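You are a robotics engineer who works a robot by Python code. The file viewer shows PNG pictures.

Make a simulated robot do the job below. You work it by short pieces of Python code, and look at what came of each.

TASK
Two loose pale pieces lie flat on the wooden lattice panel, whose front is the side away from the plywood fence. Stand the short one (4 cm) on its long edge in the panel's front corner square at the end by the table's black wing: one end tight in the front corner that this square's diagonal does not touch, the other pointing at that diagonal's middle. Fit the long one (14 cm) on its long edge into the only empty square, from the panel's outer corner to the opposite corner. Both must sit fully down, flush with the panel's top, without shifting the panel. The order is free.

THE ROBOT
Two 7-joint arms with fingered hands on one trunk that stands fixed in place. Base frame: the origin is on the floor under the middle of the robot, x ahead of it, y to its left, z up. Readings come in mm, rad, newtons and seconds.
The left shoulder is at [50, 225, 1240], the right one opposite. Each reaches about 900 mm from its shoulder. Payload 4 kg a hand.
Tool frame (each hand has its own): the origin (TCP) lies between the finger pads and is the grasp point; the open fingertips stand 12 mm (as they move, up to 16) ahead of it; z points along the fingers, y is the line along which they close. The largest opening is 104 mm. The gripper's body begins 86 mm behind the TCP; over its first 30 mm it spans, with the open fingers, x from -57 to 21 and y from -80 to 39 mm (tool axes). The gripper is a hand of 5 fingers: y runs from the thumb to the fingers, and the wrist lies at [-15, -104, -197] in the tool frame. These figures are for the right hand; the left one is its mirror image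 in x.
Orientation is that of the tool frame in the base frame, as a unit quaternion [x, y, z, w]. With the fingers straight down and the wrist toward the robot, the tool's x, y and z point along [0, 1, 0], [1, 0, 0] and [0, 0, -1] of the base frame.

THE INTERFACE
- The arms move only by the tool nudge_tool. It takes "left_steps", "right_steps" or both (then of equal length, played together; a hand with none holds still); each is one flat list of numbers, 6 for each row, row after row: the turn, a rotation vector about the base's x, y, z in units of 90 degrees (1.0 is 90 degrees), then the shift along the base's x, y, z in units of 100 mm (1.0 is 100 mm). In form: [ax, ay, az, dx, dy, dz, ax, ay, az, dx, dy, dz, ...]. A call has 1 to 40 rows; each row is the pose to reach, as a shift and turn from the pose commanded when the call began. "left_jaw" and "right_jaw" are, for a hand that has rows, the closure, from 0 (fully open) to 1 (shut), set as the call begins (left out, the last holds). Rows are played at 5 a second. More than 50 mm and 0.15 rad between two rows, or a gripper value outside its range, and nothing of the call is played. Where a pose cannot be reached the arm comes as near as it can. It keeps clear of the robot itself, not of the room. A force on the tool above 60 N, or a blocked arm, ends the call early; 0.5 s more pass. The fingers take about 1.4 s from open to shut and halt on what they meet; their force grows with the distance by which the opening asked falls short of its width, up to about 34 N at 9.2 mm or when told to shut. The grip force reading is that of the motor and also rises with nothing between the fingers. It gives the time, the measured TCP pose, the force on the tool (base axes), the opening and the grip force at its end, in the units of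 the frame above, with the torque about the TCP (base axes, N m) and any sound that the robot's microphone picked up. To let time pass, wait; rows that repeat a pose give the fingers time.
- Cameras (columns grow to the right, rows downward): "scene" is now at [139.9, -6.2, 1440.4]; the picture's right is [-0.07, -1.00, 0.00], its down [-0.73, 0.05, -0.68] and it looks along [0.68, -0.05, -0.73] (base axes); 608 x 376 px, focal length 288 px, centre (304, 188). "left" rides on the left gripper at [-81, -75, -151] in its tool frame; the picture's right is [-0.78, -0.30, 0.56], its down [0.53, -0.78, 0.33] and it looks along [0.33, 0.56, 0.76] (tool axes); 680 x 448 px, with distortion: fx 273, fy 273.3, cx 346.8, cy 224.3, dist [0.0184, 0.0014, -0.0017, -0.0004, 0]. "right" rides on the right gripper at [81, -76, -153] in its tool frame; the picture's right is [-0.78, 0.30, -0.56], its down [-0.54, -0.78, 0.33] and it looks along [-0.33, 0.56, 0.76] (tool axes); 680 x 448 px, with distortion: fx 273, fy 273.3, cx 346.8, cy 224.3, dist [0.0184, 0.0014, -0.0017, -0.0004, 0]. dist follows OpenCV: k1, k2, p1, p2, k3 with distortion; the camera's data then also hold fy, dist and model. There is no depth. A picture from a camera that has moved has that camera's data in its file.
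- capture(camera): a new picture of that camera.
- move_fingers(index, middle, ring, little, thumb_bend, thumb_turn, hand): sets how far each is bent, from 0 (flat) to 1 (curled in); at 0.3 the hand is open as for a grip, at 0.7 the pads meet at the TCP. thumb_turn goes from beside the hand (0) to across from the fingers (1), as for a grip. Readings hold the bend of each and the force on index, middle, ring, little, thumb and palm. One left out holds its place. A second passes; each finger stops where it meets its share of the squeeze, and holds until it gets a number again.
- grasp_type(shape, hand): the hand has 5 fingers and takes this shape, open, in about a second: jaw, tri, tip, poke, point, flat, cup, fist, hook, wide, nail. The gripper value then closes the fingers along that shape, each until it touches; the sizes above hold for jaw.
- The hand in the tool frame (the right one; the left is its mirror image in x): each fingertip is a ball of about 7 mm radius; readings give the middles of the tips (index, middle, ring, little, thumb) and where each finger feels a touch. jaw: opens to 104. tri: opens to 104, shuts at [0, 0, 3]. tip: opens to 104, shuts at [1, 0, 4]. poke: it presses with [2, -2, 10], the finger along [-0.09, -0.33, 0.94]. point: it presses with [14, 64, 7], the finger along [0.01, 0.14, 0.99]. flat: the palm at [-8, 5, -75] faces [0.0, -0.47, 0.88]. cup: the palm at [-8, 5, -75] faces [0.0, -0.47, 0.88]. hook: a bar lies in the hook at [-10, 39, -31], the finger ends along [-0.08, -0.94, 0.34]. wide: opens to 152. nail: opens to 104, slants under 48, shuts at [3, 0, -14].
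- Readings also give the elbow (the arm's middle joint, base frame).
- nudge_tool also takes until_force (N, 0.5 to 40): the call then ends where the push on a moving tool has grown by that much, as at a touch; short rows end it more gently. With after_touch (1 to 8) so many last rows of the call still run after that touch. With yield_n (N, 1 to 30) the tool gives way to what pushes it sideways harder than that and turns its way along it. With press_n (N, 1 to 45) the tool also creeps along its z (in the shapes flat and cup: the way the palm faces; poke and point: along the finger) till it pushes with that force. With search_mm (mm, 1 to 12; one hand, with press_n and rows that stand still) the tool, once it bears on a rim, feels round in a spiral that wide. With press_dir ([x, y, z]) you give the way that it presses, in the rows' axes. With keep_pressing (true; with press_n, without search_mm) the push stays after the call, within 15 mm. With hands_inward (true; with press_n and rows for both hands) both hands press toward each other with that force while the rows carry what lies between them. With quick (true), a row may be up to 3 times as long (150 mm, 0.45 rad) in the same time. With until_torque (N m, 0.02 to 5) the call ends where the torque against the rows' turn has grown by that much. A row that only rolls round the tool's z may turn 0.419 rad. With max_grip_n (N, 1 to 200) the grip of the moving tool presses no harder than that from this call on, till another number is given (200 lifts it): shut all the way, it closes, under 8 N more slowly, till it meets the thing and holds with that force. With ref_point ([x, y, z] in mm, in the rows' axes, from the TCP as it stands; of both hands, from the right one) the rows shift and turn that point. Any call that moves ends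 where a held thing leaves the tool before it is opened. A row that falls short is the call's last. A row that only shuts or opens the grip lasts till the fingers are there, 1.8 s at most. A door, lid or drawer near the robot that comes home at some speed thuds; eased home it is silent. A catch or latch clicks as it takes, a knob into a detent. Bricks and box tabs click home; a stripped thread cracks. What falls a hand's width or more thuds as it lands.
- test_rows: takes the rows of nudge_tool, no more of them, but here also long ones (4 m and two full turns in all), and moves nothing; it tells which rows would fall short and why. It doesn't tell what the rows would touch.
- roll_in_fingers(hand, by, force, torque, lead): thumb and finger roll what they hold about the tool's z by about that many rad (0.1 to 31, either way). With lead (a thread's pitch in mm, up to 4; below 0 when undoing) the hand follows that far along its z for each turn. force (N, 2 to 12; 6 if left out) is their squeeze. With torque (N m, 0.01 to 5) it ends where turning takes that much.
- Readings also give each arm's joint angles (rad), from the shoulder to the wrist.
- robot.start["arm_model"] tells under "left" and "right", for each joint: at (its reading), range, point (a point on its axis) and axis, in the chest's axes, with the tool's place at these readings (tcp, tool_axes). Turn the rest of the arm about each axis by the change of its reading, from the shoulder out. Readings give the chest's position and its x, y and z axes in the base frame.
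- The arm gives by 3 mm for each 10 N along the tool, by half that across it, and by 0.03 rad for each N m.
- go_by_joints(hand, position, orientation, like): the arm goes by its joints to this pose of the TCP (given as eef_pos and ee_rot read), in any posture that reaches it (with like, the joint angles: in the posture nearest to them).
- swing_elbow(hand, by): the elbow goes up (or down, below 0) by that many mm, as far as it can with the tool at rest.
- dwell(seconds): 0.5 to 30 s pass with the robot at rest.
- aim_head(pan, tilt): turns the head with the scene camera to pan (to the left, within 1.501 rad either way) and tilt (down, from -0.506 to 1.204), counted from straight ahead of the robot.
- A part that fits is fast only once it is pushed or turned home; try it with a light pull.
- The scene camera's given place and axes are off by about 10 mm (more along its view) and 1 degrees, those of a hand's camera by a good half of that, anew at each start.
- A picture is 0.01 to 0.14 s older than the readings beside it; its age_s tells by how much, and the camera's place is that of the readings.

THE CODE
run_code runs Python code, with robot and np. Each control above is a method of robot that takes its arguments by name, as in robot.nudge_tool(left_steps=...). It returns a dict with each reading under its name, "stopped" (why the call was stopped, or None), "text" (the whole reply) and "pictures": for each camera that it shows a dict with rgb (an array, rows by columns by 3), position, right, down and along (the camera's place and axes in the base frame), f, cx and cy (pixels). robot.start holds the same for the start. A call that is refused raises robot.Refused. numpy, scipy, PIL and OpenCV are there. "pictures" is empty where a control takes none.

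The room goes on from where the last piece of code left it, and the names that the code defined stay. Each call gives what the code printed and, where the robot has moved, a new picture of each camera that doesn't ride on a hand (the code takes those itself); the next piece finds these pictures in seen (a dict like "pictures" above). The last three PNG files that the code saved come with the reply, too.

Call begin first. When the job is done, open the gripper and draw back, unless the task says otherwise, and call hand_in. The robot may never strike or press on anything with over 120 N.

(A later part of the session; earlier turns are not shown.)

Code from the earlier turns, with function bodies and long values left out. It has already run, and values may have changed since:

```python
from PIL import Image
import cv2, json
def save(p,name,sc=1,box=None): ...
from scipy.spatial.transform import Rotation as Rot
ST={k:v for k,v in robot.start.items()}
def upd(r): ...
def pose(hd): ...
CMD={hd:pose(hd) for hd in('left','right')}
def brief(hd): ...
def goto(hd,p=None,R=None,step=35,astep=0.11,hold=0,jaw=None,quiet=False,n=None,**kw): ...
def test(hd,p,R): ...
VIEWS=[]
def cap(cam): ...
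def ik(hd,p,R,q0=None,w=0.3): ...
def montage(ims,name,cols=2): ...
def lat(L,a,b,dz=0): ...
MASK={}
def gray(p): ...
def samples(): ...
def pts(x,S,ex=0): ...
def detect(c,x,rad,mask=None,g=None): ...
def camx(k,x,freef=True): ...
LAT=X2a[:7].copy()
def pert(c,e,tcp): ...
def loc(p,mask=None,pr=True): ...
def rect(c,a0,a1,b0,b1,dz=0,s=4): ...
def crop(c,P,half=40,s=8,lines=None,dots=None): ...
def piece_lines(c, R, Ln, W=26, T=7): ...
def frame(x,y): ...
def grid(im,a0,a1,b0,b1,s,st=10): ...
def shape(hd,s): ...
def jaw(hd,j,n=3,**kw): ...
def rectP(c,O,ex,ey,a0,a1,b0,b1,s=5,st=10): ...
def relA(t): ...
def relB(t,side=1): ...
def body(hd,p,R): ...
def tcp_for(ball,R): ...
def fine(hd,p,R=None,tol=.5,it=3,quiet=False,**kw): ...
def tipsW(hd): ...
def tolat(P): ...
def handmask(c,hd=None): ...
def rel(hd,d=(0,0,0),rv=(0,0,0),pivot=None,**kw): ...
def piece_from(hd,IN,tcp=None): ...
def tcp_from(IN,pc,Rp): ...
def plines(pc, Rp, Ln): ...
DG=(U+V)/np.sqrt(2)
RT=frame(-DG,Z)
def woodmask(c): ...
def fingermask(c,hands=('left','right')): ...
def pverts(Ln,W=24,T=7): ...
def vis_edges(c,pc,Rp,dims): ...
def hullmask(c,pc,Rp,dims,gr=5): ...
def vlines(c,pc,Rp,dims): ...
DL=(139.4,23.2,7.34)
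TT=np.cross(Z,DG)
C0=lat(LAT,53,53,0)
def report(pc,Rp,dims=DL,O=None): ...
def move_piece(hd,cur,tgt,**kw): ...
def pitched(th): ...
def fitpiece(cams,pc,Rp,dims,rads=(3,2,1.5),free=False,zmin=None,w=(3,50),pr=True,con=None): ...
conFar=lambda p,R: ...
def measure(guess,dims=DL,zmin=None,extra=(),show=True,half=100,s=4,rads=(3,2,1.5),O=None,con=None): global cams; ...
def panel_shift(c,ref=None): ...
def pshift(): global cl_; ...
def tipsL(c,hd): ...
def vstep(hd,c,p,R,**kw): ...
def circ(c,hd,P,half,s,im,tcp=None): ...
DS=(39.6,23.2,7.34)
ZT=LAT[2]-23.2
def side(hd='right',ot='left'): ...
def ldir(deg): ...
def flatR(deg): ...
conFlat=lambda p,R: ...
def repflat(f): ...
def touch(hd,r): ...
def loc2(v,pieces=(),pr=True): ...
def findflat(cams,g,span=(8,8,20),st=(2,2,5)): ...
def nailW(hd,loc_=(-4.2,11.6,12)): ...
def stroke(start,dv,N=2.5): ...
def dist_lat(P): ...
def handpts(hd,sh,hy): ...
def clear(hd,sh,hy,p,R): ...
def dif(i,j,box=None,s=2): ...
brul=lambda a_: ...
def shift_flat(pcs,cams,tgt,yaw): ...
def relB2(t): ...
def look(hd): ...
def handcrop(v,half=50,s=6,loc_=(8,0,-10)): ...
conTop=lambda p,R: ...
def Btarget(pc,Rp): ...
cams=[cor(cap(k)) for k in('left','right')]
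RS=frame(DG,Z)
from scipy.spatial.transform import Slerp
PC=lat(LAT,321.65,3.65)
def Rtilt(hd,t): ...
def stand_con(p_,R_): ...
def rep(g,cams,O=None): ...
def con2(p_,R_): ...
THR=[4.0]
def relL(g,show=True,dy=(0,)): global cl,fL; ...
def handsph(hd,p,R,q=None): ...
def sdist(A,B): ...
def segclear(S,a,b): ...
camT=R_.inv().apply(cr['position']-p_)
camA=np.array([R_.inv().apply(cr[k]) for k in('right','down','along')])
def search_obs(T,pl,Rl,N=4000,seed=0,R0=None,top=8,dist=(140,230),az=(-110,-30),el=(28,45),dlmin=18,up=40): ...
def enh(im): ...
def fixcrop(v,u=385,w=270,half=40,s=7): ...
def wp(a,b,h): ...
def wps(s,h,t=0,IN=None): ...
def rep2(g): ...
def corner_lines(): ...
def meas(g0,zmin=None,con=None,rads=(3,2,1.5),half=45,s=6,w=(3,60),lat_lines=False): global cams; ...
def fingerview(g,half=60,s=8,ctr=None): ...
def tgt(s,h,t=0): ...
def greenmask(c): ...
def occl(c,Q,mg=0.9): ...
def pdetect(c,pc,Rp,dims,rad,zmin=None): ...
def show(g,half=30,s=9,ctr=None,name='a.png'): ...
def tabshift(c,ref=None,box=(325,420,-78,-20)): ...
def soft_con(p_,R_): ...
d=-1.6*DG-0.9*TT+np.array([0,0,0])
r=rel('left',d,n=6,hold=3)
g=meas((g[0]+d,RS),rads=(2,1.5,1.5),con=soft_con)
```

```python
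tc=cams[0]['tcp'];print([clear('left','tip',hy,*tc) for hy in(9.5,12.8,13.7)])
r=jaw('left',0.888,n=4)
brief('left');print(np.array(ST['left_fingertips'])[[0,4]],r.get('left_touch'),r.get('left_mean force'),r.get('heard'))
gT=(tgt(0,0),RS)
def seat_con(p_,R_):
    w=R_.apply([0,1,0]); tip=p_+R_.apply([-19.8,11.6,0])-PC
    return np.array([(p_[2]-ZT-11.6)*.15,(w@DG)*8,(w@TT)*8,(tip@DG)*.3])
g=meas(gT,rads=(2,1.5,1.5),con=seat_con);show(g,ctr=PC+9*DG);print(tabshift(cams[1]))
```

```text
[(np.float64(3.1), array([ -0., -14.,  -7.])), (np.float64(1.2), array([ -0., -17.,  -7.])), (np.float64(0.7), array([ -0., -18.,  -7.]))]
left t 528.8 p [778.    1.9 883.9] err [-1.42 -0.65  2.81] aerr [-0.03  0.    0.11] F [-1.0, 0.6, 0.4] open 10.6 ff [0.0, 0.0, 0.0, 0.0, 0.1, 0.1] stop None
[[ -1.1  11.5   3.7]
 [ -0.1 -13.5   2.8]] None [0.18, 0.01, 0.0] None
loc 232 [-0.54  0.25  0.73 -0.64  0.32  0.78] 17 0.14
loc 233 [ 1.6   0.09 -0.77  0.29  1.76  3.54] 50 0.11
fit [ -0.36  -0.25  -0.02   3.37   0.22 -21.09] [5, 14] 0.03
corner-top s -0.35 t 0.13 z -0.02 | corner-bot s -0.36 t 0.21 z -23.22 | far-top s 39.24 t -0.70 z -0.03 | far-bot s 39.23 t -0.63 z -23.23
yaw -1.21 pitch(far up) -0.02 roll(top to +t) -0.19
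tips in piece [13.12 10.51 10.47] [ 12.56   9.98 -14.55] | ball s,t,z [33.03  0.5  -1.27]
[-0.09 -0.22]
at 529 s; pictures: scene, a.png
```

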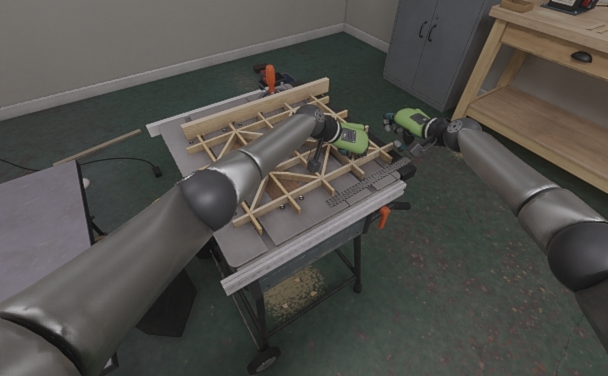

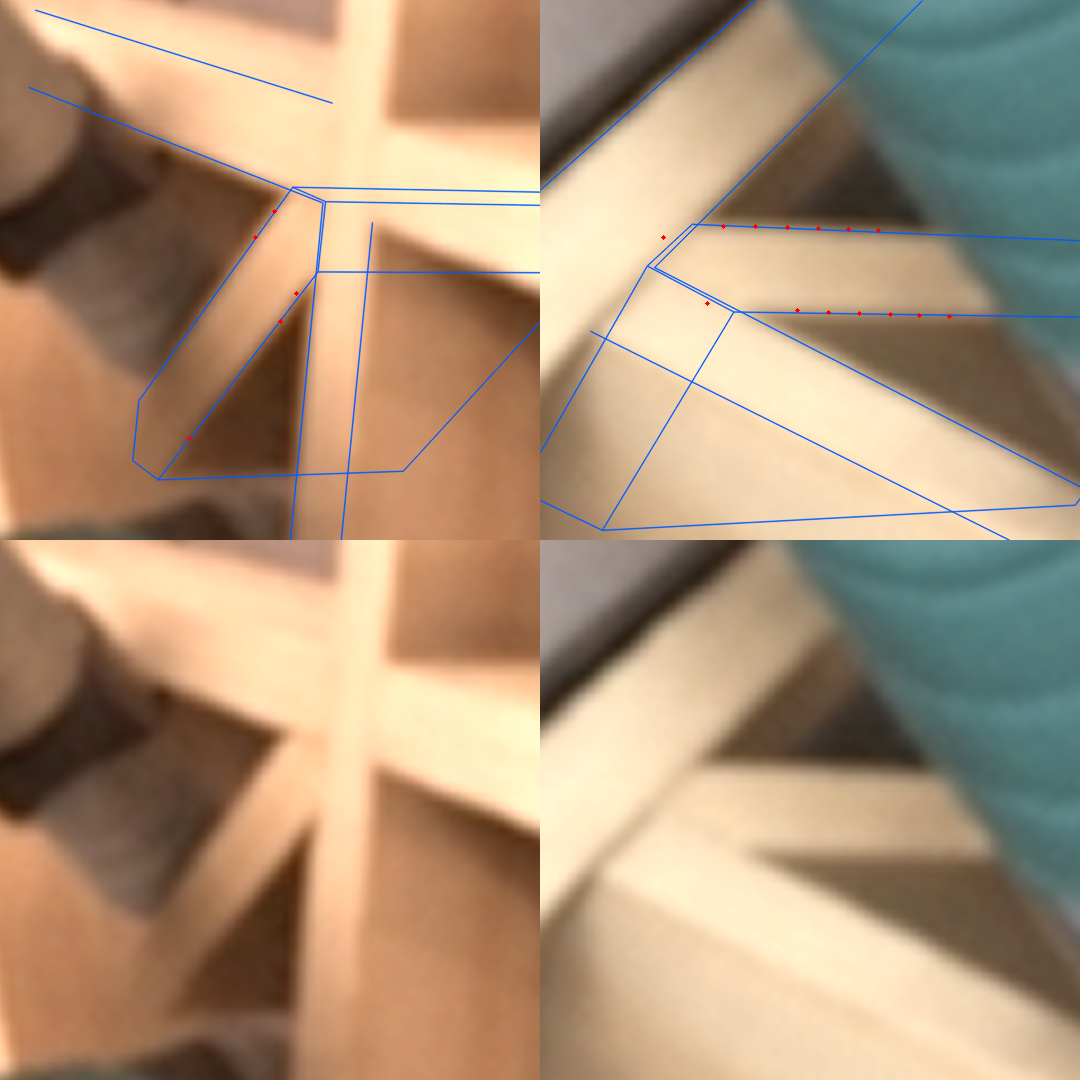

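```python
r=rel('left',[0,-0.5,3],n=4,quiet=True);print(r.get('left_touch'))
r=rel('left',[0,-0.2,4],n=4,quiet=True);print(r.get('left_touch'))
jaw('left',0.8,n=2)
r=rel('left',[-3,0,10],n=4,quiet=True);print(r.get('left_touch'))
r=rel('left',[-10,5,30],n=4);print(r.get('heard'))
g=meas(gT,rads=(2,1.5,1.5),con=seat_con);show(g,half=50,s=6,ctr=PC+20*DG);print(tabshift(cams[1]))
```

```text
None
None
None
left t 534.3 p [766.1   5.8 929.8] err [-0.32 -1.05  1.71] aerr [0.08 0.01 0.14] F [0.6, 0.1, 0.7] open 19.7 ff [0.0, 0.0, 0.0, 0.1, 0.0, 0.1] stop None
None
loc 234 [ 0.01  0.95 -0.11 -0.36  2.7   1.82] 68 0.12
loc 235 [ 1.34  0.15 -0.49 -0.44  0.85  3.44] 80 0.1
fit [ -0.46  -0.35   0.12  -0.03  -2.64 -33.52] [21, 45] 0.06
corner-top s -0.48 t 0.31 z 0.07 | corner-bot s -0.42 t 0.31 z -23.13 | far-top s 39.10 t -1.01 z 0.17 | far-bot s 39.16 t -1.02 z -23.03
yaw -1.92 pitch(far up) 0.15 roll(top to +t) 0.00
tips in piece [ 3.05 56.36 11.79] [  2.73  55.51 -23.96] | ball s,t,z [21.64  5.03 43.78]
[ 0.02 -0.12]
at 534 s; pictures: scene, a.png
```

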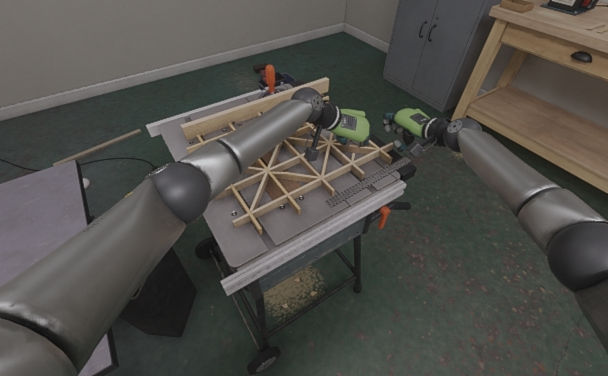

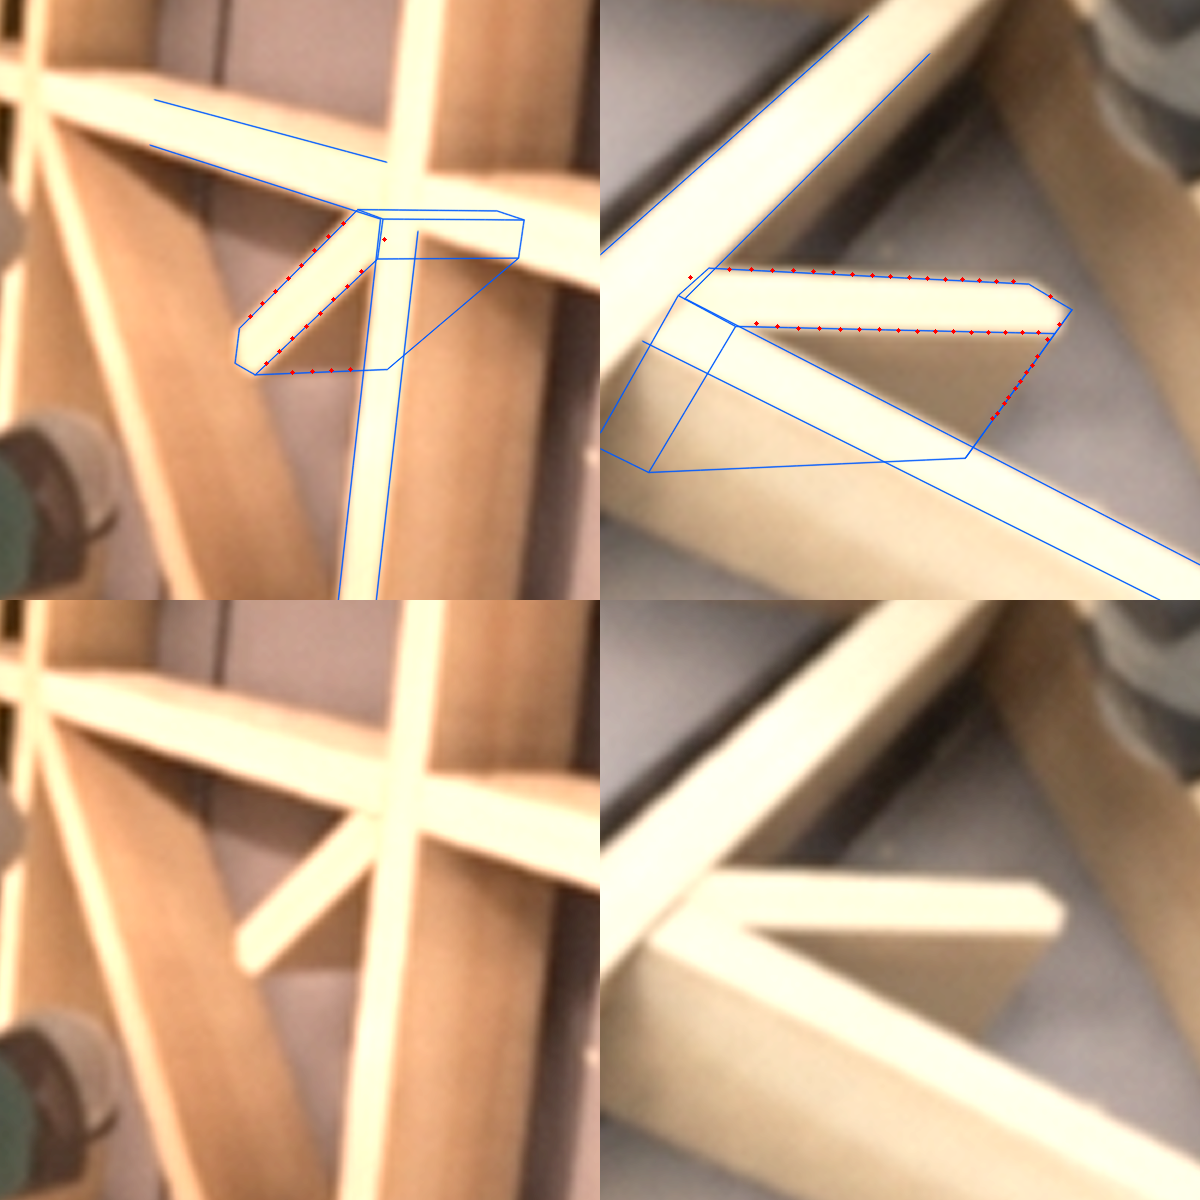

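```python
rel('left',[-130,130,70],step=30)
def search_top(T,N=60000,seed=1):
    rng=np.random.default_rng(seed);R0=CMD['right'][1];out=[]
    SL=handsph('left',*pose('left'),ST['left_joint angles'])
    Rs=Rot.from_rotvec(rng.normal(size=(N,3))*.6)*R0;Ms=Rs.as_matrix()
    for k in range(N):
        M=Ms[k];C=T+np.array([rng.uniform(-50,0),rng.uniform(-35,10),rng.uniform(100,190)])
        d=camA@M.T@(T-C)
        if d[2]<50:continue
        u,v=346.8+273*d[0]/d[2],224+273*d[1]/d[2]
        if not(130<u<590 and 110<v<340):continue
        if not MASK['right'][int(v)-60:int(v)+60,int(u)-60:int(u)+60].all():continue
        p=C-M@camT;w=p+M@[-15,-104,-197]
        if np.linalg.norm(w-[50,-225,1240])>655:continue
        S=handsph('right',p,Rs[k]);zc=(S[:,2]-S[:,3]).min()-883
        if zc<25 or sdist(S,SL)<30:continue
        out.append((d[2]/50+np.degrees((Rs[k]*R0.inv()).magnitude())/100,p,Rs[k],u,v,zc,C-T))
    out.sort(key=lambda o:o[0]);res_=[]
    for o in out[:40]:
        q,e,m=ik('right',o[1],o[2])
        if e<.5 and m>.15:
            res_.append(o);print(round(o[0],2),o[1].round(),np.degrees((o[2]*R0.inv()).as_rotvec()).round(),round(o[3]),round(o[4]),'zc',round(o[5]),'m',round(m,2),o[6].round())
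            if len(res_)>5:break
    return res_
ot=search_top(PC+20*DG)
```

```text
left t 536.2 p [ 633.7  137.1 1000.3] err [-2.72  0.25  2.21] aerr [0.08 0.11 0.14] F [0.2, 0.4, -0.1] open 19.7 ff [0.0, 0.0, 0.1, 0.1, 0.1, 0.0] stop None
3.28 [814. -88. 932.] [ -3.  16. -47.] 144 316 zc 33 m 0.51 [-44.   3. 174.]
3.38 [ 796. -104.  924.] [  1.  21. -55.] 134 305 zc 26 m 0.56 [-39. -11. 177.]
3.43 [816. -89. 927.] [  2.  19. -39.] 152 303 zc 28 m 0.56 [-48. -25. 181.]
3.45 [820. -84. 938.] [  2.  17. -44.] 153 334 zc 39 m 0.53 [-42.  -8. 187.]
3.53 [ 798. -111.  927.] [ 10.  22. -57.] 130 335 zc 29 m 0.61 [-39. -31. 188.]
3.67 [ 789. -111.  925.] [  3.  26. -50.] 138 280 zc 29 m 0.62 [-45. -35. 190.]
at 536 s; pictures: scene
```

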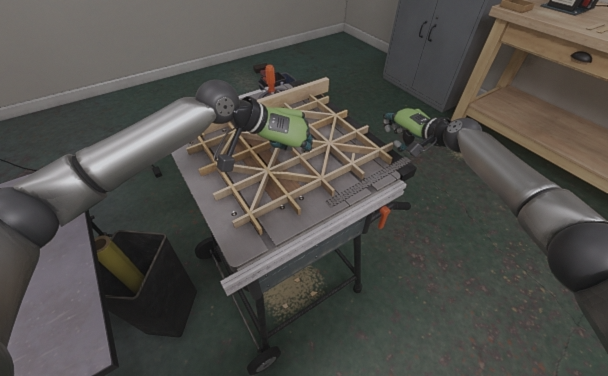

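```python
CMD['right']=pose('right')
print(test('right',ot[0][1]+[0,0,5],ot[0][2]))
goto('right',ot[0][1]+[0,0,5],ot[0][2],step=20,astep=.09)
THR[0]=4.0
ct=loc2(cap('right'),[(g[0],g[1],DS)])
save(ct,'r.png',2)
f=fitpiece([ct]+cams,g[0],g[1],DS,rads=(2,1.5),con=seat_con);rep2(f)
f1=fitpiece([ct],g[0],g[1],DS,rads=(2,1.5),con=lambda p_,R_:np.r_[stand_con(p_,R_)]);rep2(f1)
box=(305,435,-15,115);s=8
im=np.array(rect(ct,*box,dz=0,s=s)).copy()
T=lambda a,b:(int((a-box[0])*s),int((box[3]-b)*s))
cv2.line(im,T(321.65,3.65),T(371,53),(0,90,255),1);cv2.circle(im,T(371,53),4,(255,0,0),-1)
Image.fromarray(im).save('b.png')
```

```text
every row is in reach
right fingertips at the last pose, as now bent (base frame): [[832.0, -89.0, 956.0], [799.0, -95.0, 984.0], [792.0, -110.0, 993.0], [789.0, -120.0, 999.0], [788.0, -84.0, 948.0]]
right t 538.7 p [813.3 -89.9 938.5] err [-0.32 -1.62  1.03] aerr [-0.29  0.01  0.06] F [0.1, 0.2, -0.4] open 29.0 ff [0.1, 0.0, 0.1, 0.0, 0.1, 0.1] stop None
loc 236 [ 1.91 -0.5  -0.    0.8   0.48  3.31] 60 0.17
fit [  0.11   0.09  -0.2  -14.67   1.64   7.14] [56, 20, 44] 0.12
corner-top s -0.36 t 0.44 z -0.11 | corner-bot s -0.33 t 0.09 z -23.30 | far-top s 39.23 t -0.61 z -0.04 | far-bot s 39.26 t -0.95 z -23.24
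yaw -1.51 pitch(far up) 0.09 roll(top to +t) 0.84
fit [-0.47  0.32 -0.1   0.02  2.07 10.54] [56] 0.05
corner-top s -0.93 t 0.42 z 0.01 | corner-bot s -0.91 t 0.42 z -23.19 | far-top s 38.66 t -0.49 z 0.03 | far-bot s 38.67 t -0.49 z -23.17
yaw -1.32 pitch(far up) 0.03 roll(top to +t) 0.00
at 539 s; pictures: scene, r.png, b.png
```

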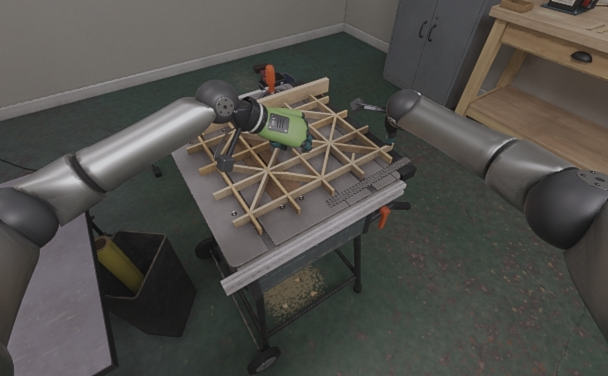

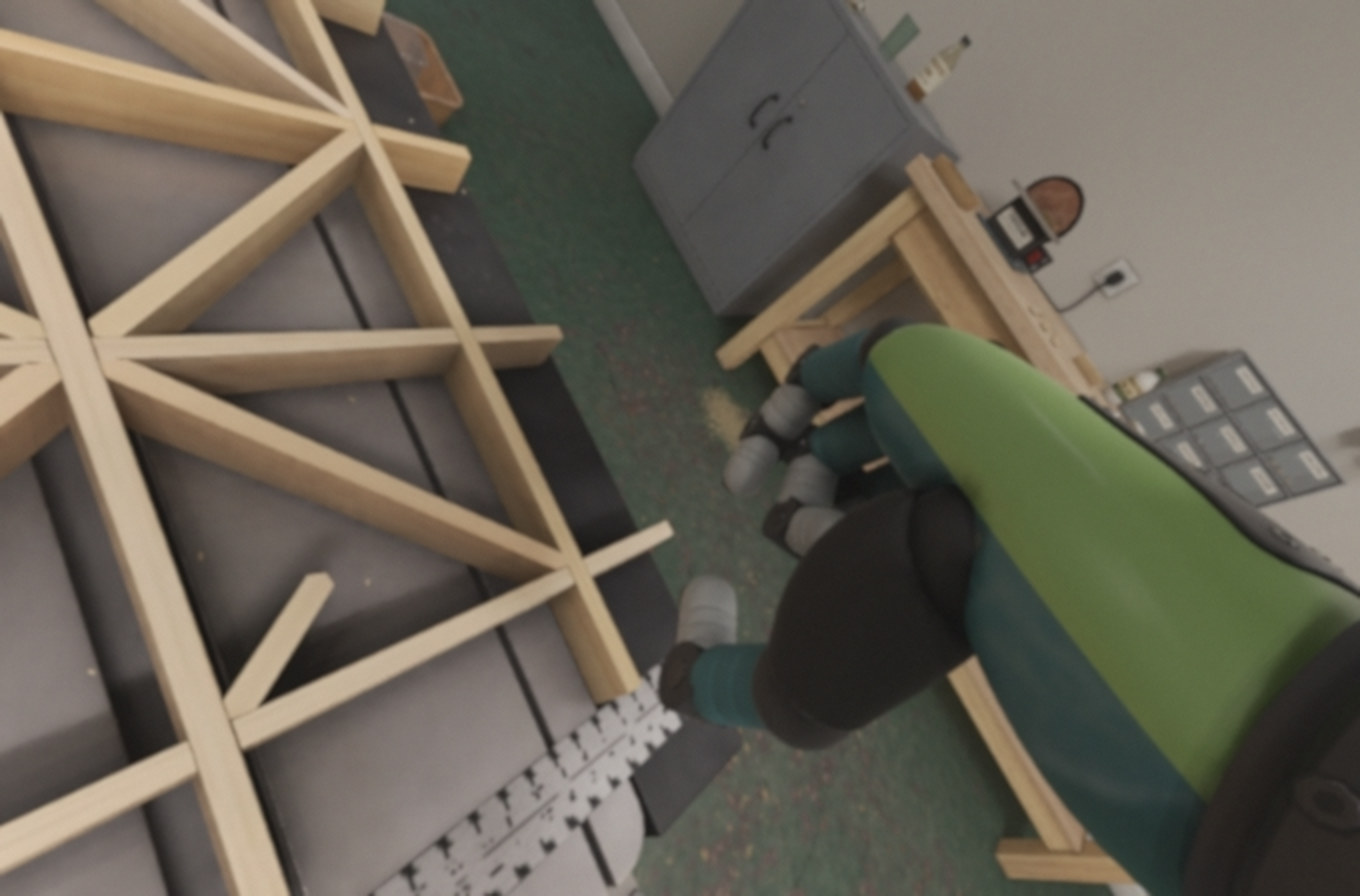

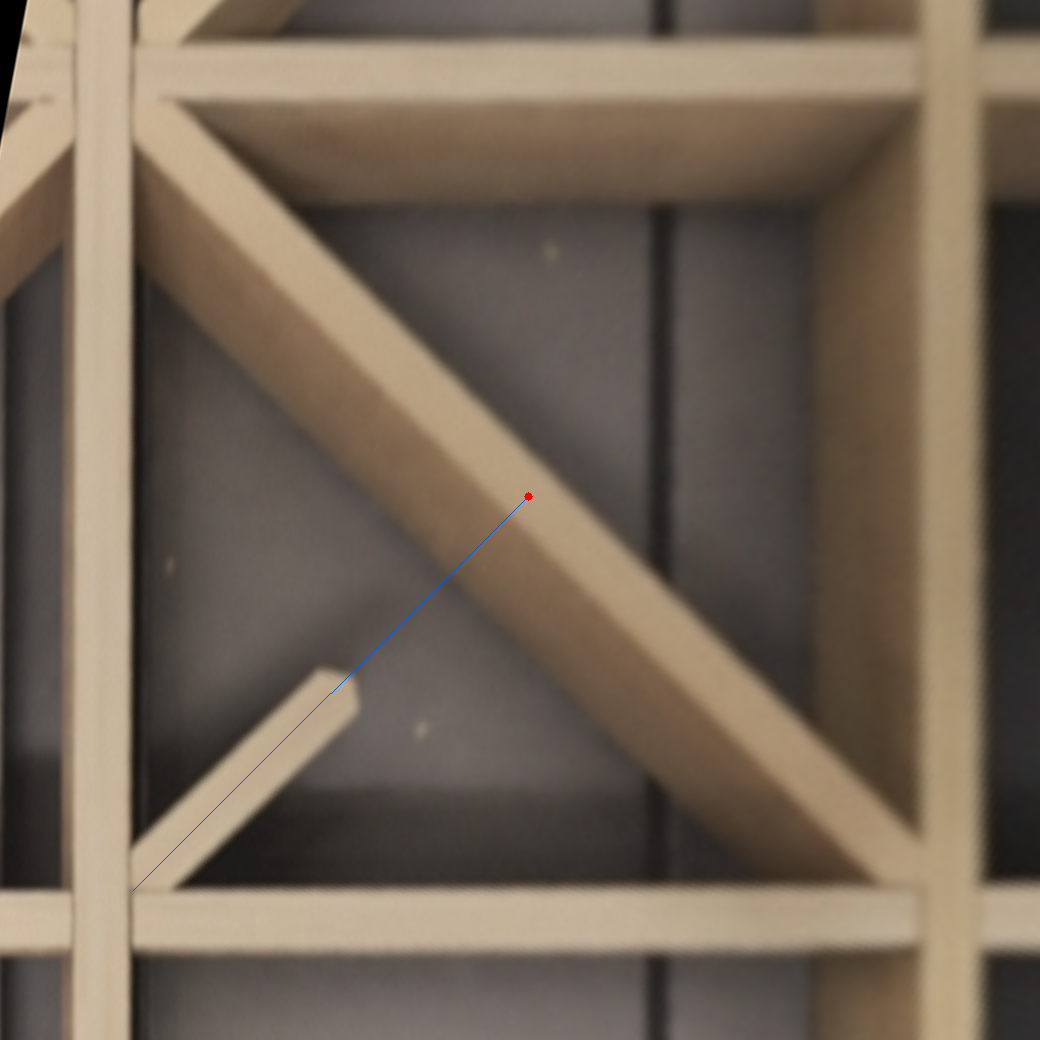

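```python
im1=crop(ct,PC+20*DG,48,9)
THR[0]=3.5
gL=(C0*[1,1,0]+[0,0,ZT+11.6],RT)
cL=loc2(cap('left'),[(gL[0],gL[1],DL)])
save(cL,'l.png',2)
fl=fitpiece([cL],gL[0],gL[1],DL,rads=(2,1.5),w=(1,20));report(fl[0],fl[1],DL)
im2=np.array(rect(cL,-12,118,-12,118,dz=0,s=7))
montage([im1,im2],'a.png')
```

```text
loc 237 [-1.48  0.13  0.06  0.27  2.29  0.66] 107 0.13
fit [-0.92  0.47  0.27 -0.76 -2.64 -4.69] [53] 0.07
near bottom [-70.6    0.78 -23.11] top [-70.66   0.8    0.09]
far bottom [ 68.8    0.13 -22.74] top [68.74  0.15  0.46]
rot err (roll,pitch,yaw) deg [-0.04 -0.15 -0.27]
at 539 s; pictures: l.png, a.png
```

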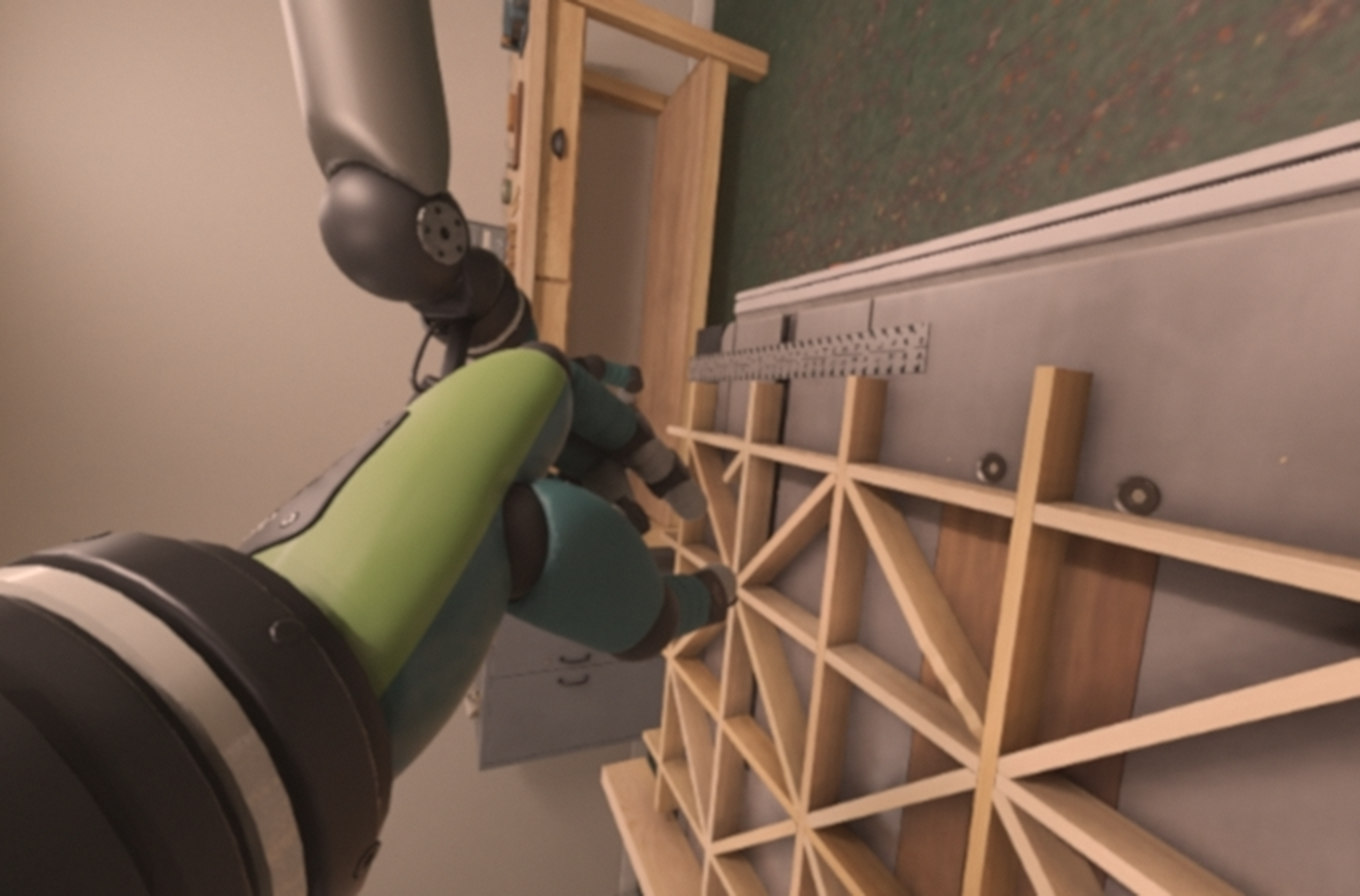

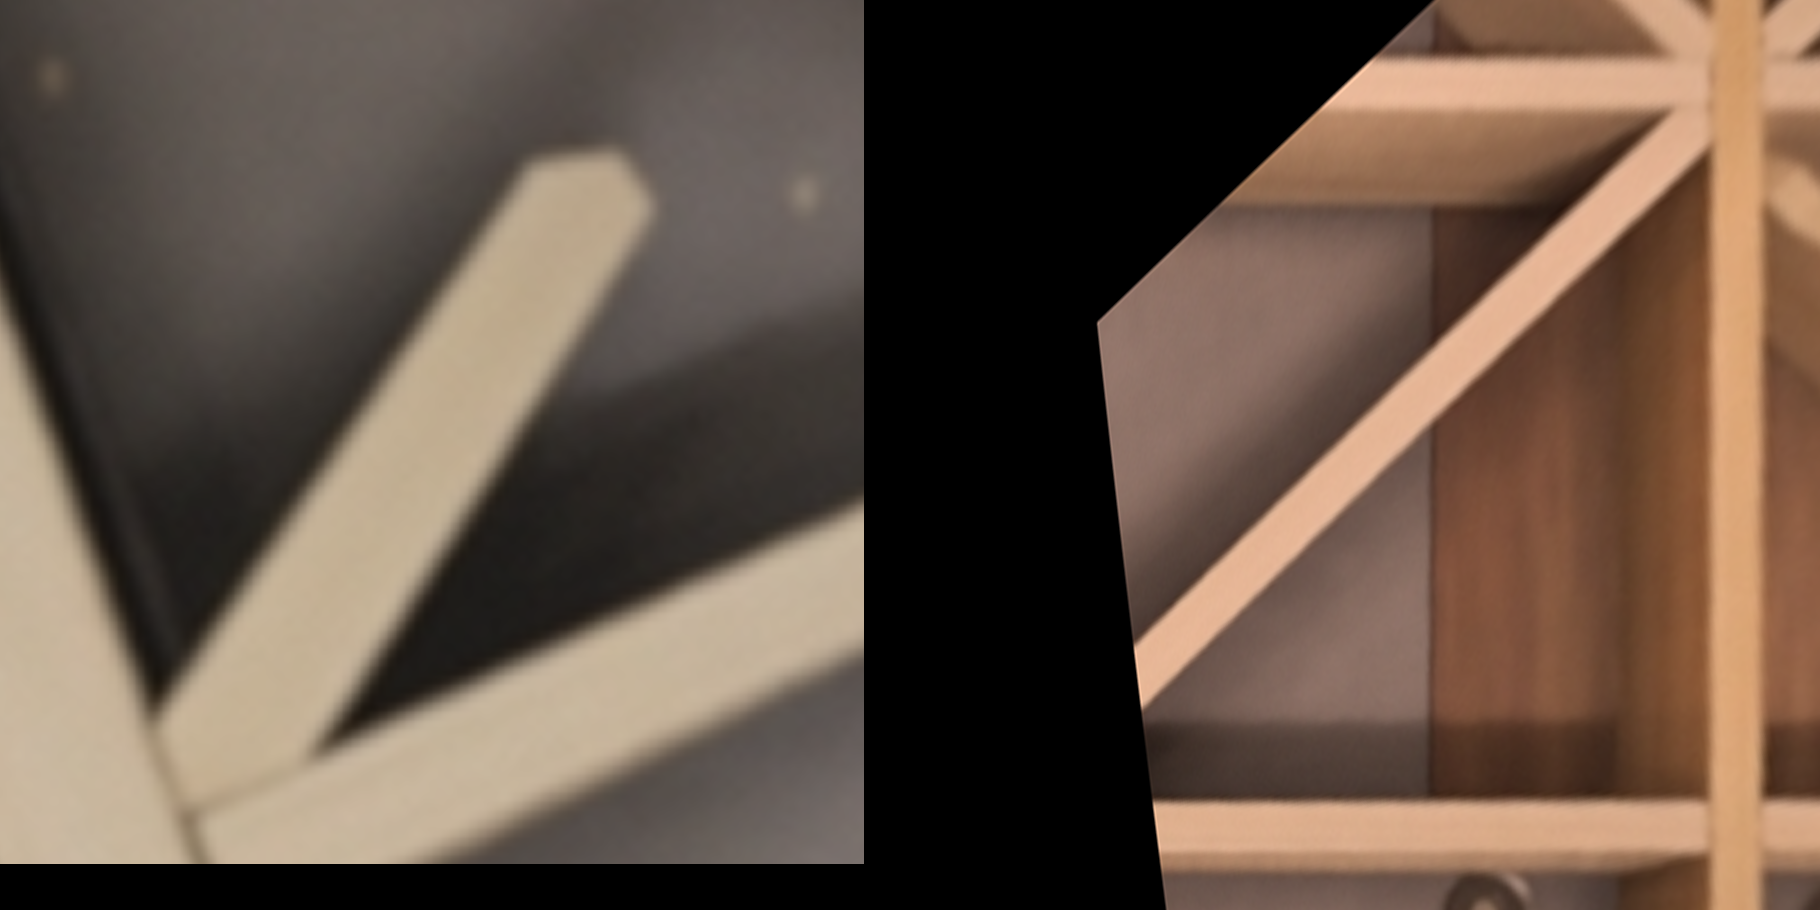

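```python
CMD['left']=pose('left');CMD['right']=pose('right')
rel('right',[-20,-20,70],step=25)
rel('left',[-95,85,0],step=30)
cL2=loc2(cap('left'),[(gL[0],gL[1],DL)])
fl=fitpiece([cL,cL2],gL[0],gL[1],DL,rads=(2,1.5),w=(1,20));report(fl[0],fl[1],DL)
montage([np.array(rect(cL2,-12,118,-12,118,dz=0,s=7)),crop(cL2,lat(LAT,10,10),50,9)],'a.png')
print(robot.start.get('head pan, tilt'),robot.start['left_eef_pos'],robot.start['right_eef_pos'],robot.start['left_ee_rot'],robot.start['right_ee_rot'])
print([(v['id'],np.round(v['along'],2).tolist()) for v in VIEWS if v['cam']=='scene'][:6])
```

```text
right t 539.8 p [ 791.5 -108.4 1010.6] err [-1.8  1.5  2.1] aerr [-0.1  -0.07  0.16] F [-0.1, 0.2, -0.4] open 29.0 ff [0.0, 0.1, 0.0, 0.1, 0.0, 0.1] stop None
left t 541.3 p [ 538.7  222.2 1000.6] err [ 0.3 -0.4  0.6] aerr [-0.22 -0.   -0.07] F [0.4, -0.7, 0.3] open 19.7 ff [0.0, 0.0, 0.1, 0.0, 0.0, 0.0] stop None
loc 238 [-0.23  0.49 -0.03  2.31  3.98 -0.42] 90 0.1
fit [  -0.02   -0.79    0.47 -104.63    3.02   -3.43] [138, 60] 0.09
near bottom [-69.75  -1.75 -22.53] top [-69.69   0.67   0.54]
far bottom [ 69.65  -2.25 -22.81] top [69.71  0.18  0.26]
rot err (roll,pitch,yaw) deg [-6.    0.13 -0.2 ]
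[-0.068, 0.817] [494.7, 405.1, 1103.4] [618.1, -177.7, 1144.6] [0.634, 0.773, 0.0, 0.0] [0.635, 0.773, 0.0, 0.0]
[(13, [0.68, -0.05, -0.73]), (15, [0.68, -0.05, -0.73]), (17, [0.68, -0.05, -0.73]), (21, [0.23, 0.58, -0.78]), (76, [0.65, 0.13, -0.75]), (182, [0.65, 0.13, -0.75])]
at 541 s; pictures: scene, a.png
```

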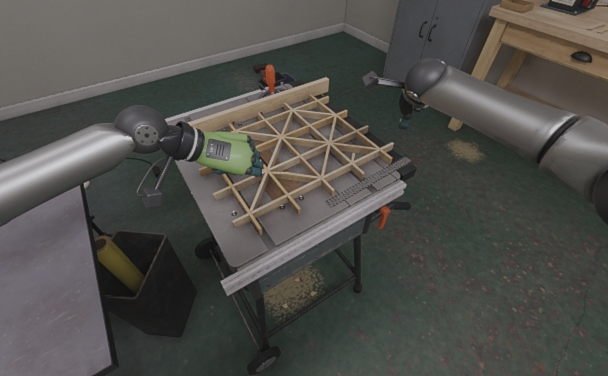

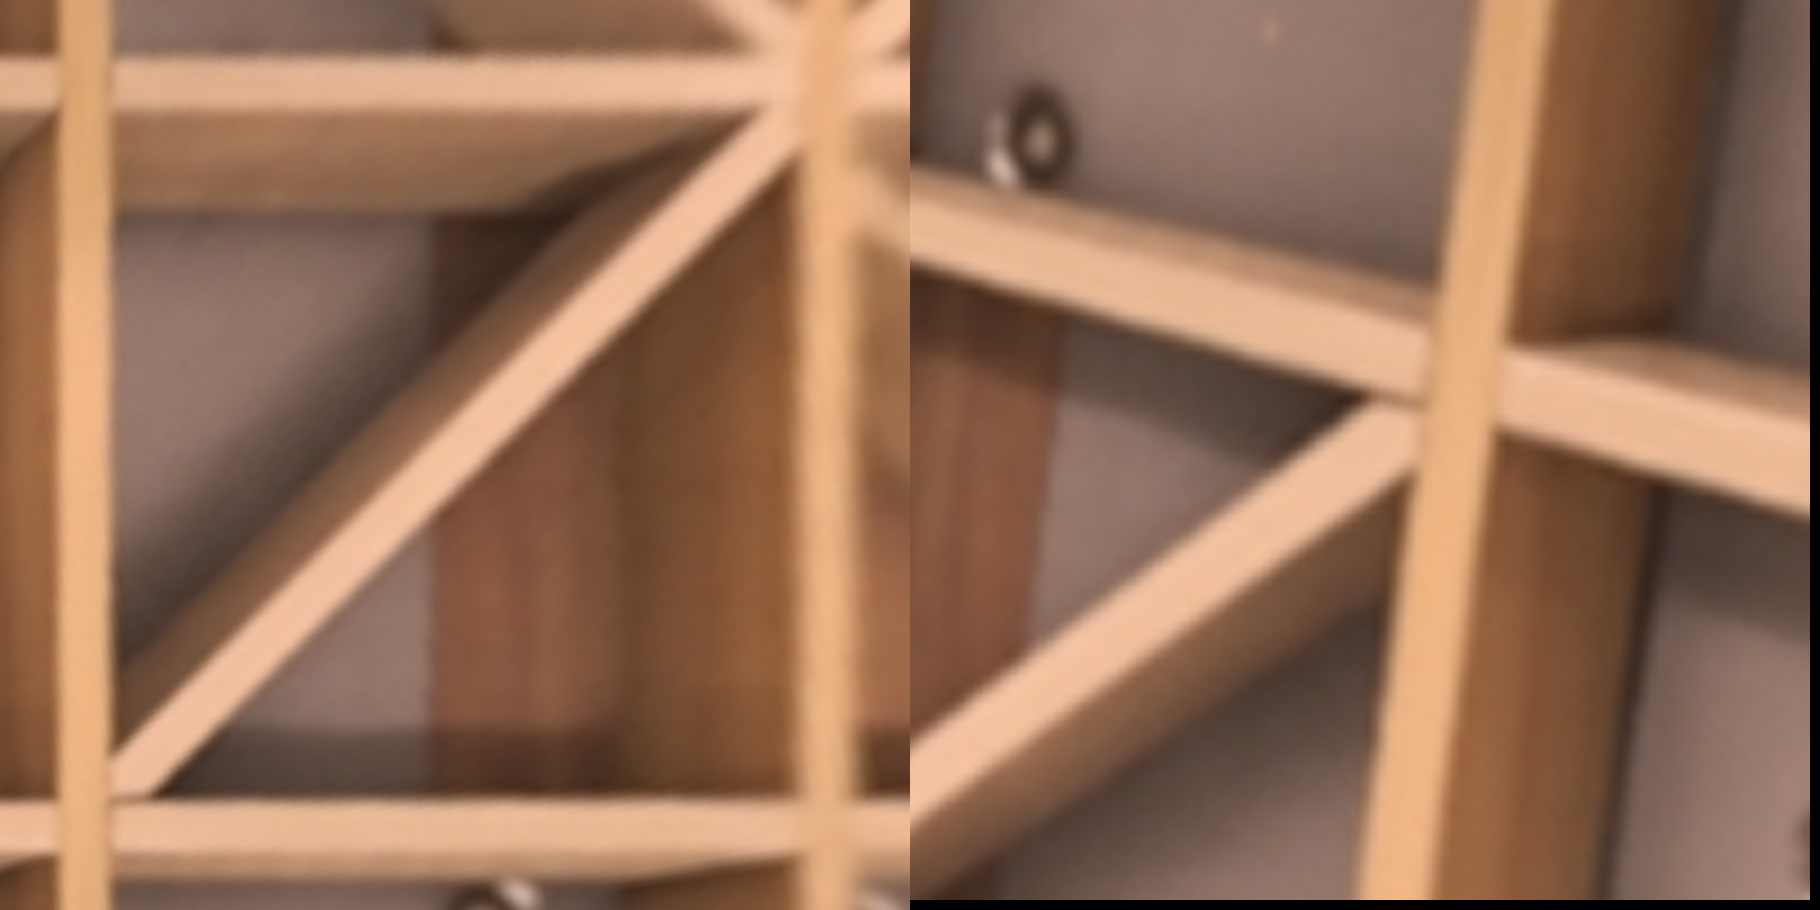

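```python
f2=fitpiece([cL2],gL[0],gL[1],DL,rads=(2,1.5),w=(1,60));report(f2[0],f2[1],DL)
rel('left',[0,45,-25],step=25)
cL3=loc2(cap('left'),[(gL[0],gL[1],DL)])
f3=fitpiece([cL2,cL3],gL[0],gL[1],DL,rads=(2.5,1.5),w=(1,60));report(f3[0],f3[1],DL)
montage([crop(c,gL[0],100,4,lines=vlines(c,gL[0],gL[1],DL)) for c in(cL2,cL3)]+[crop(c,gL[0],100,4) for c in(cL2,cL3)],'a.png')
```

```text
fit [ -0.    -0.31   0.34 -60.23 -40.73  12.8 ] [60] 0.05
near bottom [-69.15  -1.97 -25.67] top [-70.12  -0.59  -2.54]
far bottom [ 70.12  -0.02 -19.99] top [69.15  1.36  3.15]
rot err (roll,pitch,yaw) deg [-3.43 -2.36  0.73]
left t 542.4 p [539.5 266.5 976.2] err [ 1.1 -1.1  1.2] aerr [-0.08 -0.01 -0.14] F [-0.3, 0.3, -0.2] open 19.7 ff [0.0, 0.1, 0.1, 0.0, 0.1, 0.0] stop None
loc 239 [-0.33 -0.85 -0.26  0.19  3.37  0.18] 73 0.14
fit [ -0.    -0.26  -0.17 -37.98   4.26  -3.94] [32, 29] 0.05
near bottom [-69.75  -0.42 -23.09] top [-69.65   0.46   0.1 ]
far bottom [ 69.65  -0.98 -23.63] top [69.74 -0.1  -0.45]
rot err (roll,pitch,yaw) deg [-2.18  0.23 -0.23]
at 542 s; pictures: scene, a.png
```

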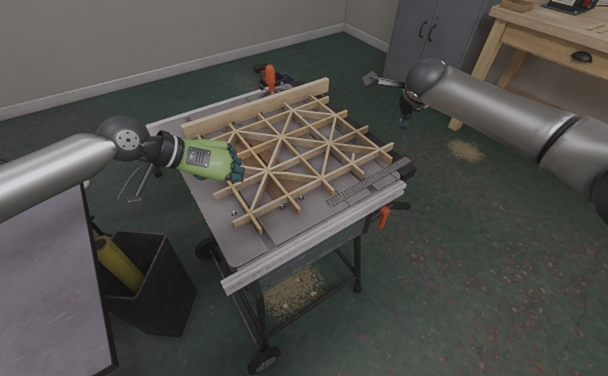

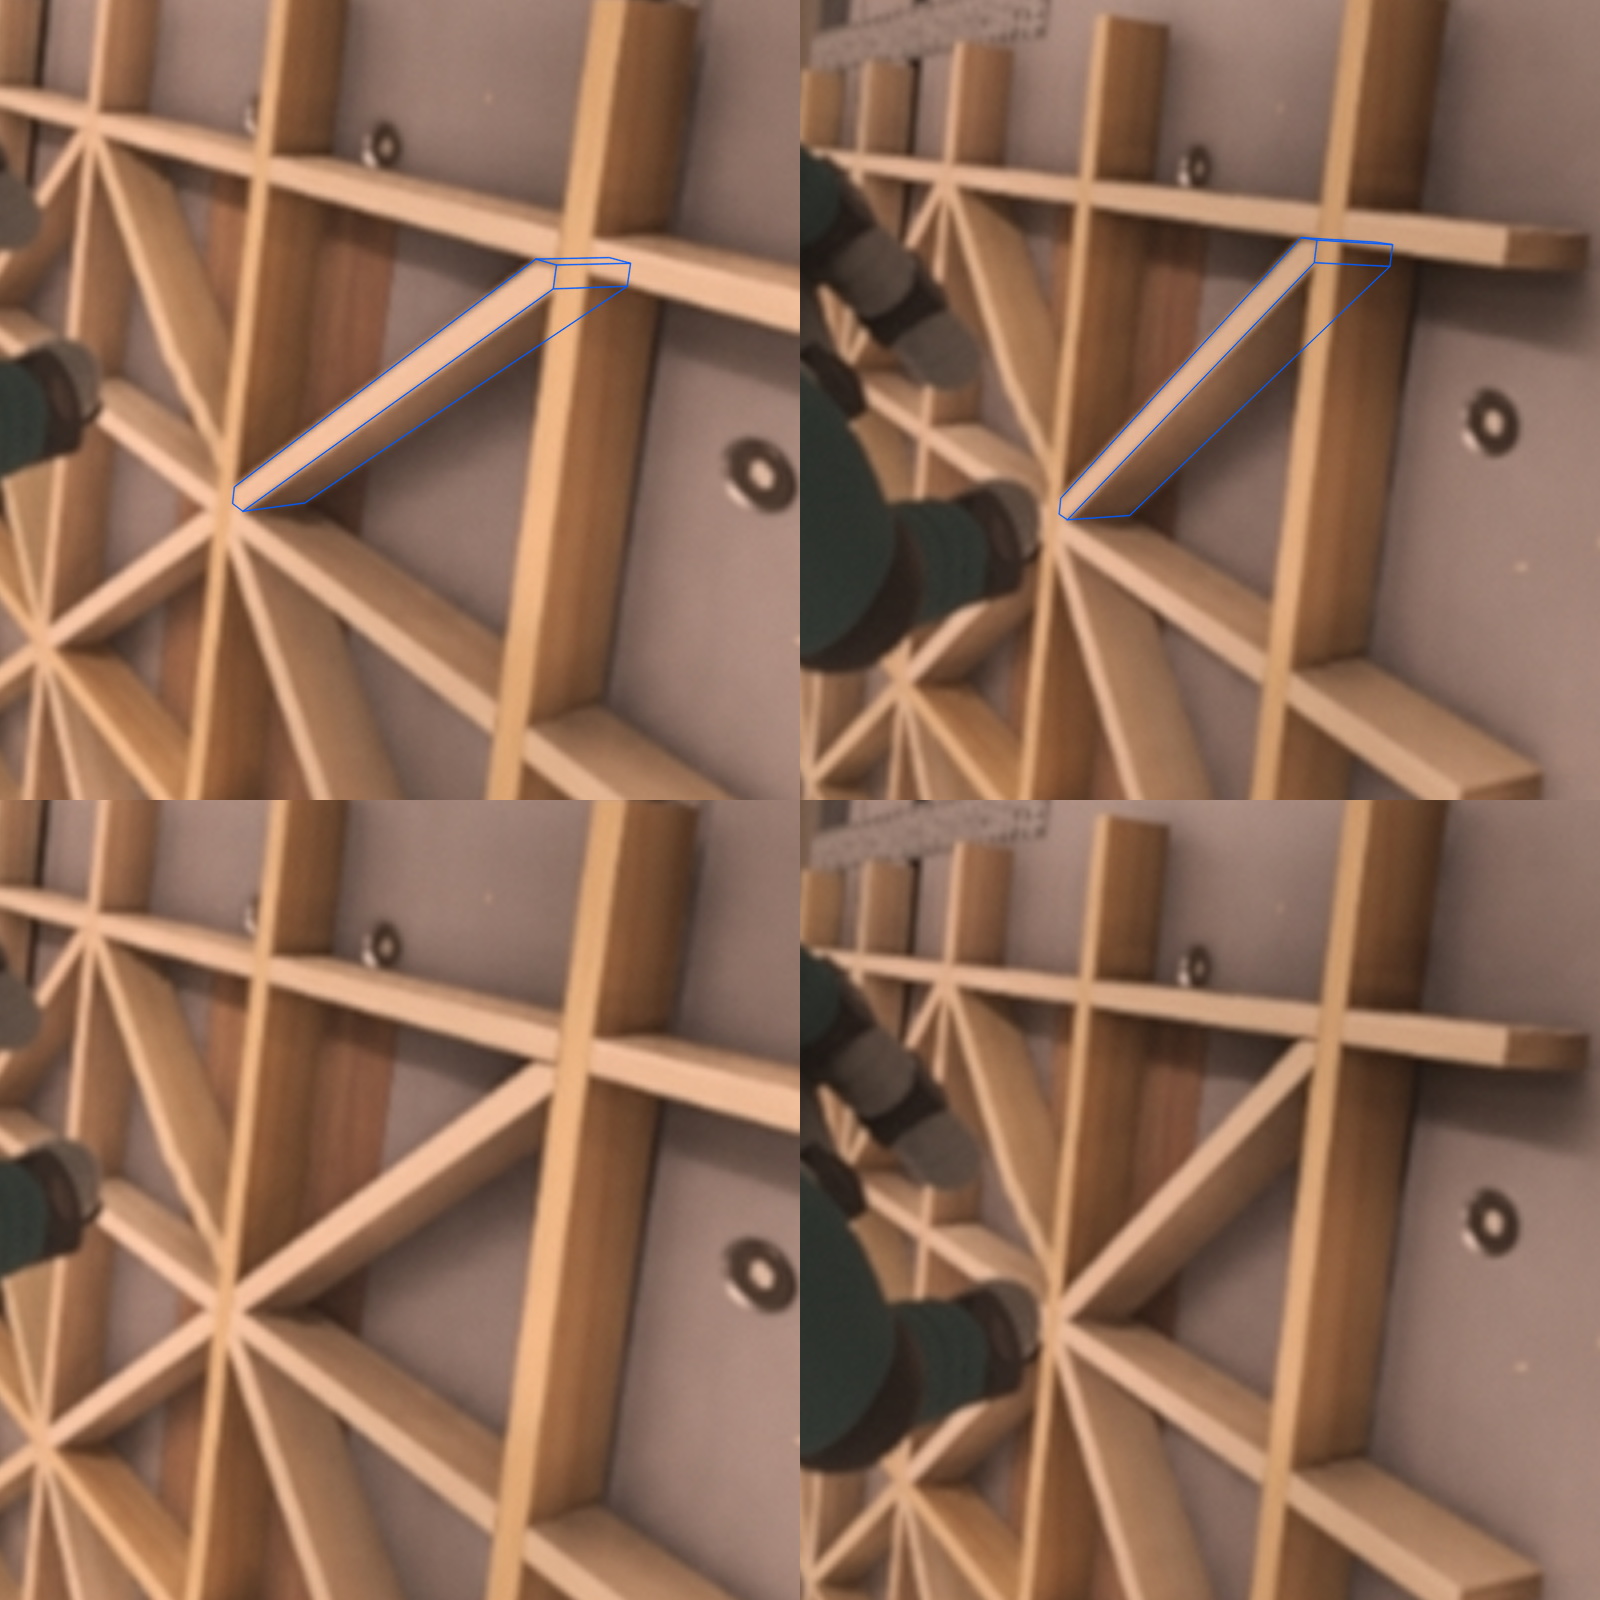

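```python
CMD['left']=pose('left');CMD['right']=pose('right')
rel('left',[0,0,90],step=30,quiet=True)
pl=np.array([470,400,1110.]);Rl=Rot.from_quat(robot.start['left_ee_rot'])
print(test('left',pl,Rl))
pr=np.array([600,-260,1130.]);Rr=Rot.from_quat(robot.start['right_ee_rot'])
print(test('right',pr,Rr))
for hd,p1,R1 in(('left',pl,Rl),('right',pr,Rr)):
    p0,R0=CMD[hd];sl=Slerp([0,1],Rot.concatenate([R0,R1]))
    print(hd,np.degrees((R1*R0.inv()).magnitude()),[round((lambda S:(S[:,2]-S[:,3]).min())(handsph(hd,p0+(p1-p0)*t_,sl(t_)))) for t_ in np.linspace(0,1,5)])
```

```text
every row is in reach
left fingertips at the last pose, as now bent (base frame): [[487.0, 403.0, 1105.0], [465.0, 407.0, 1156.0], [459.0, 423.0, 1164.0], [456.0, 433.0, 1171.0], [453.0, 397.0, 1106.0]]
every row is in reach
right fingertips at the last pose, as now bent (base frame): [[621.0, -253.0, 1141.0], [598.0, -269.0, 1175.0], [598.0, -285.0, 1184.0], [599.0, -296.0, 1190.0], [577.0, -262.0, 1143.0]]
left 103.81484137998159 [1054, 1064, 1074, 1086, 1098]
right 20.978347805792364 [994, 1025, 1056, 1087, 1118]
at 543 s; pictures: scene
```

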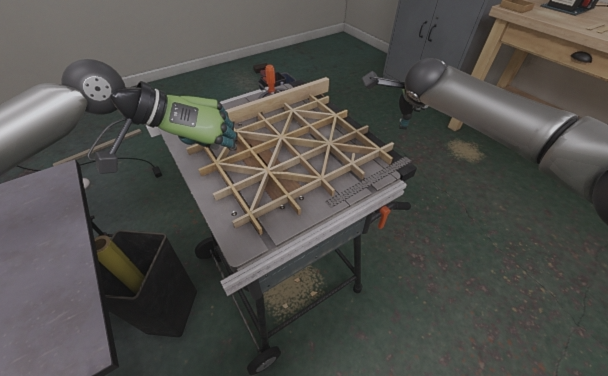

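```python
goto('left',pl,Rl,step=25,astep=.1,jaw=0.0)
goto('right',pr,Rr,step=25,astep=.1,jaw=0.0)
upd(robot.aim_head(pan=-0.068,tilt=0.817))
upd(robot.dwell(seconds=2))
ve=cap('scene');v0=robot.start['pictures']['scene']
A=v0['rgb'];B=ve['rgb']
box=(90,40,380,290);s=3
cut=lambda im:cv2.resize(im[box[1]:box[3],box[0]:box[2]],None,fx=s,fy=s,interpolation=cv2.INTER_CUBIC)
D=np.clip(128+3*(B.astype(float)*A.mean()/B.mean()-A),0,255).astype(np.uint8)
montage([cut(A),cut(B)],'a.png');Image.fromarray(cv2.resize(D,None,fx=2.5,fy=2.5)).save('b.png')
print(ST['left_opening'],ST['right_opening'],ST['head pan, tilt'])
```

```text
left t 547.8 p [ 470.1  397.8 1110.1] err [ 0.1 -2.2  0.1] aerr [-0.16 -0.02  0.16] F [0.4, -0.6, 0.3] open 98.5 ff [0.0, 0.0, 0.1, 0.1, 0.0, 0.1] stop None
right t 550.5 p [ 601.6 -258.2 1127.5] err [ 1.6  1.8 -2.5] aerr [ 0.27 -0.22 -0.  ] F [0.4, -0.1, -0.4] open 99.9 ff [0.0, 0.1, 0.0, 0.0, 0.0, 0.0] stop None
98.5 99.9 [-0.066, 0.817]
at 554 s; pictures: scene, a.png, b.png
```

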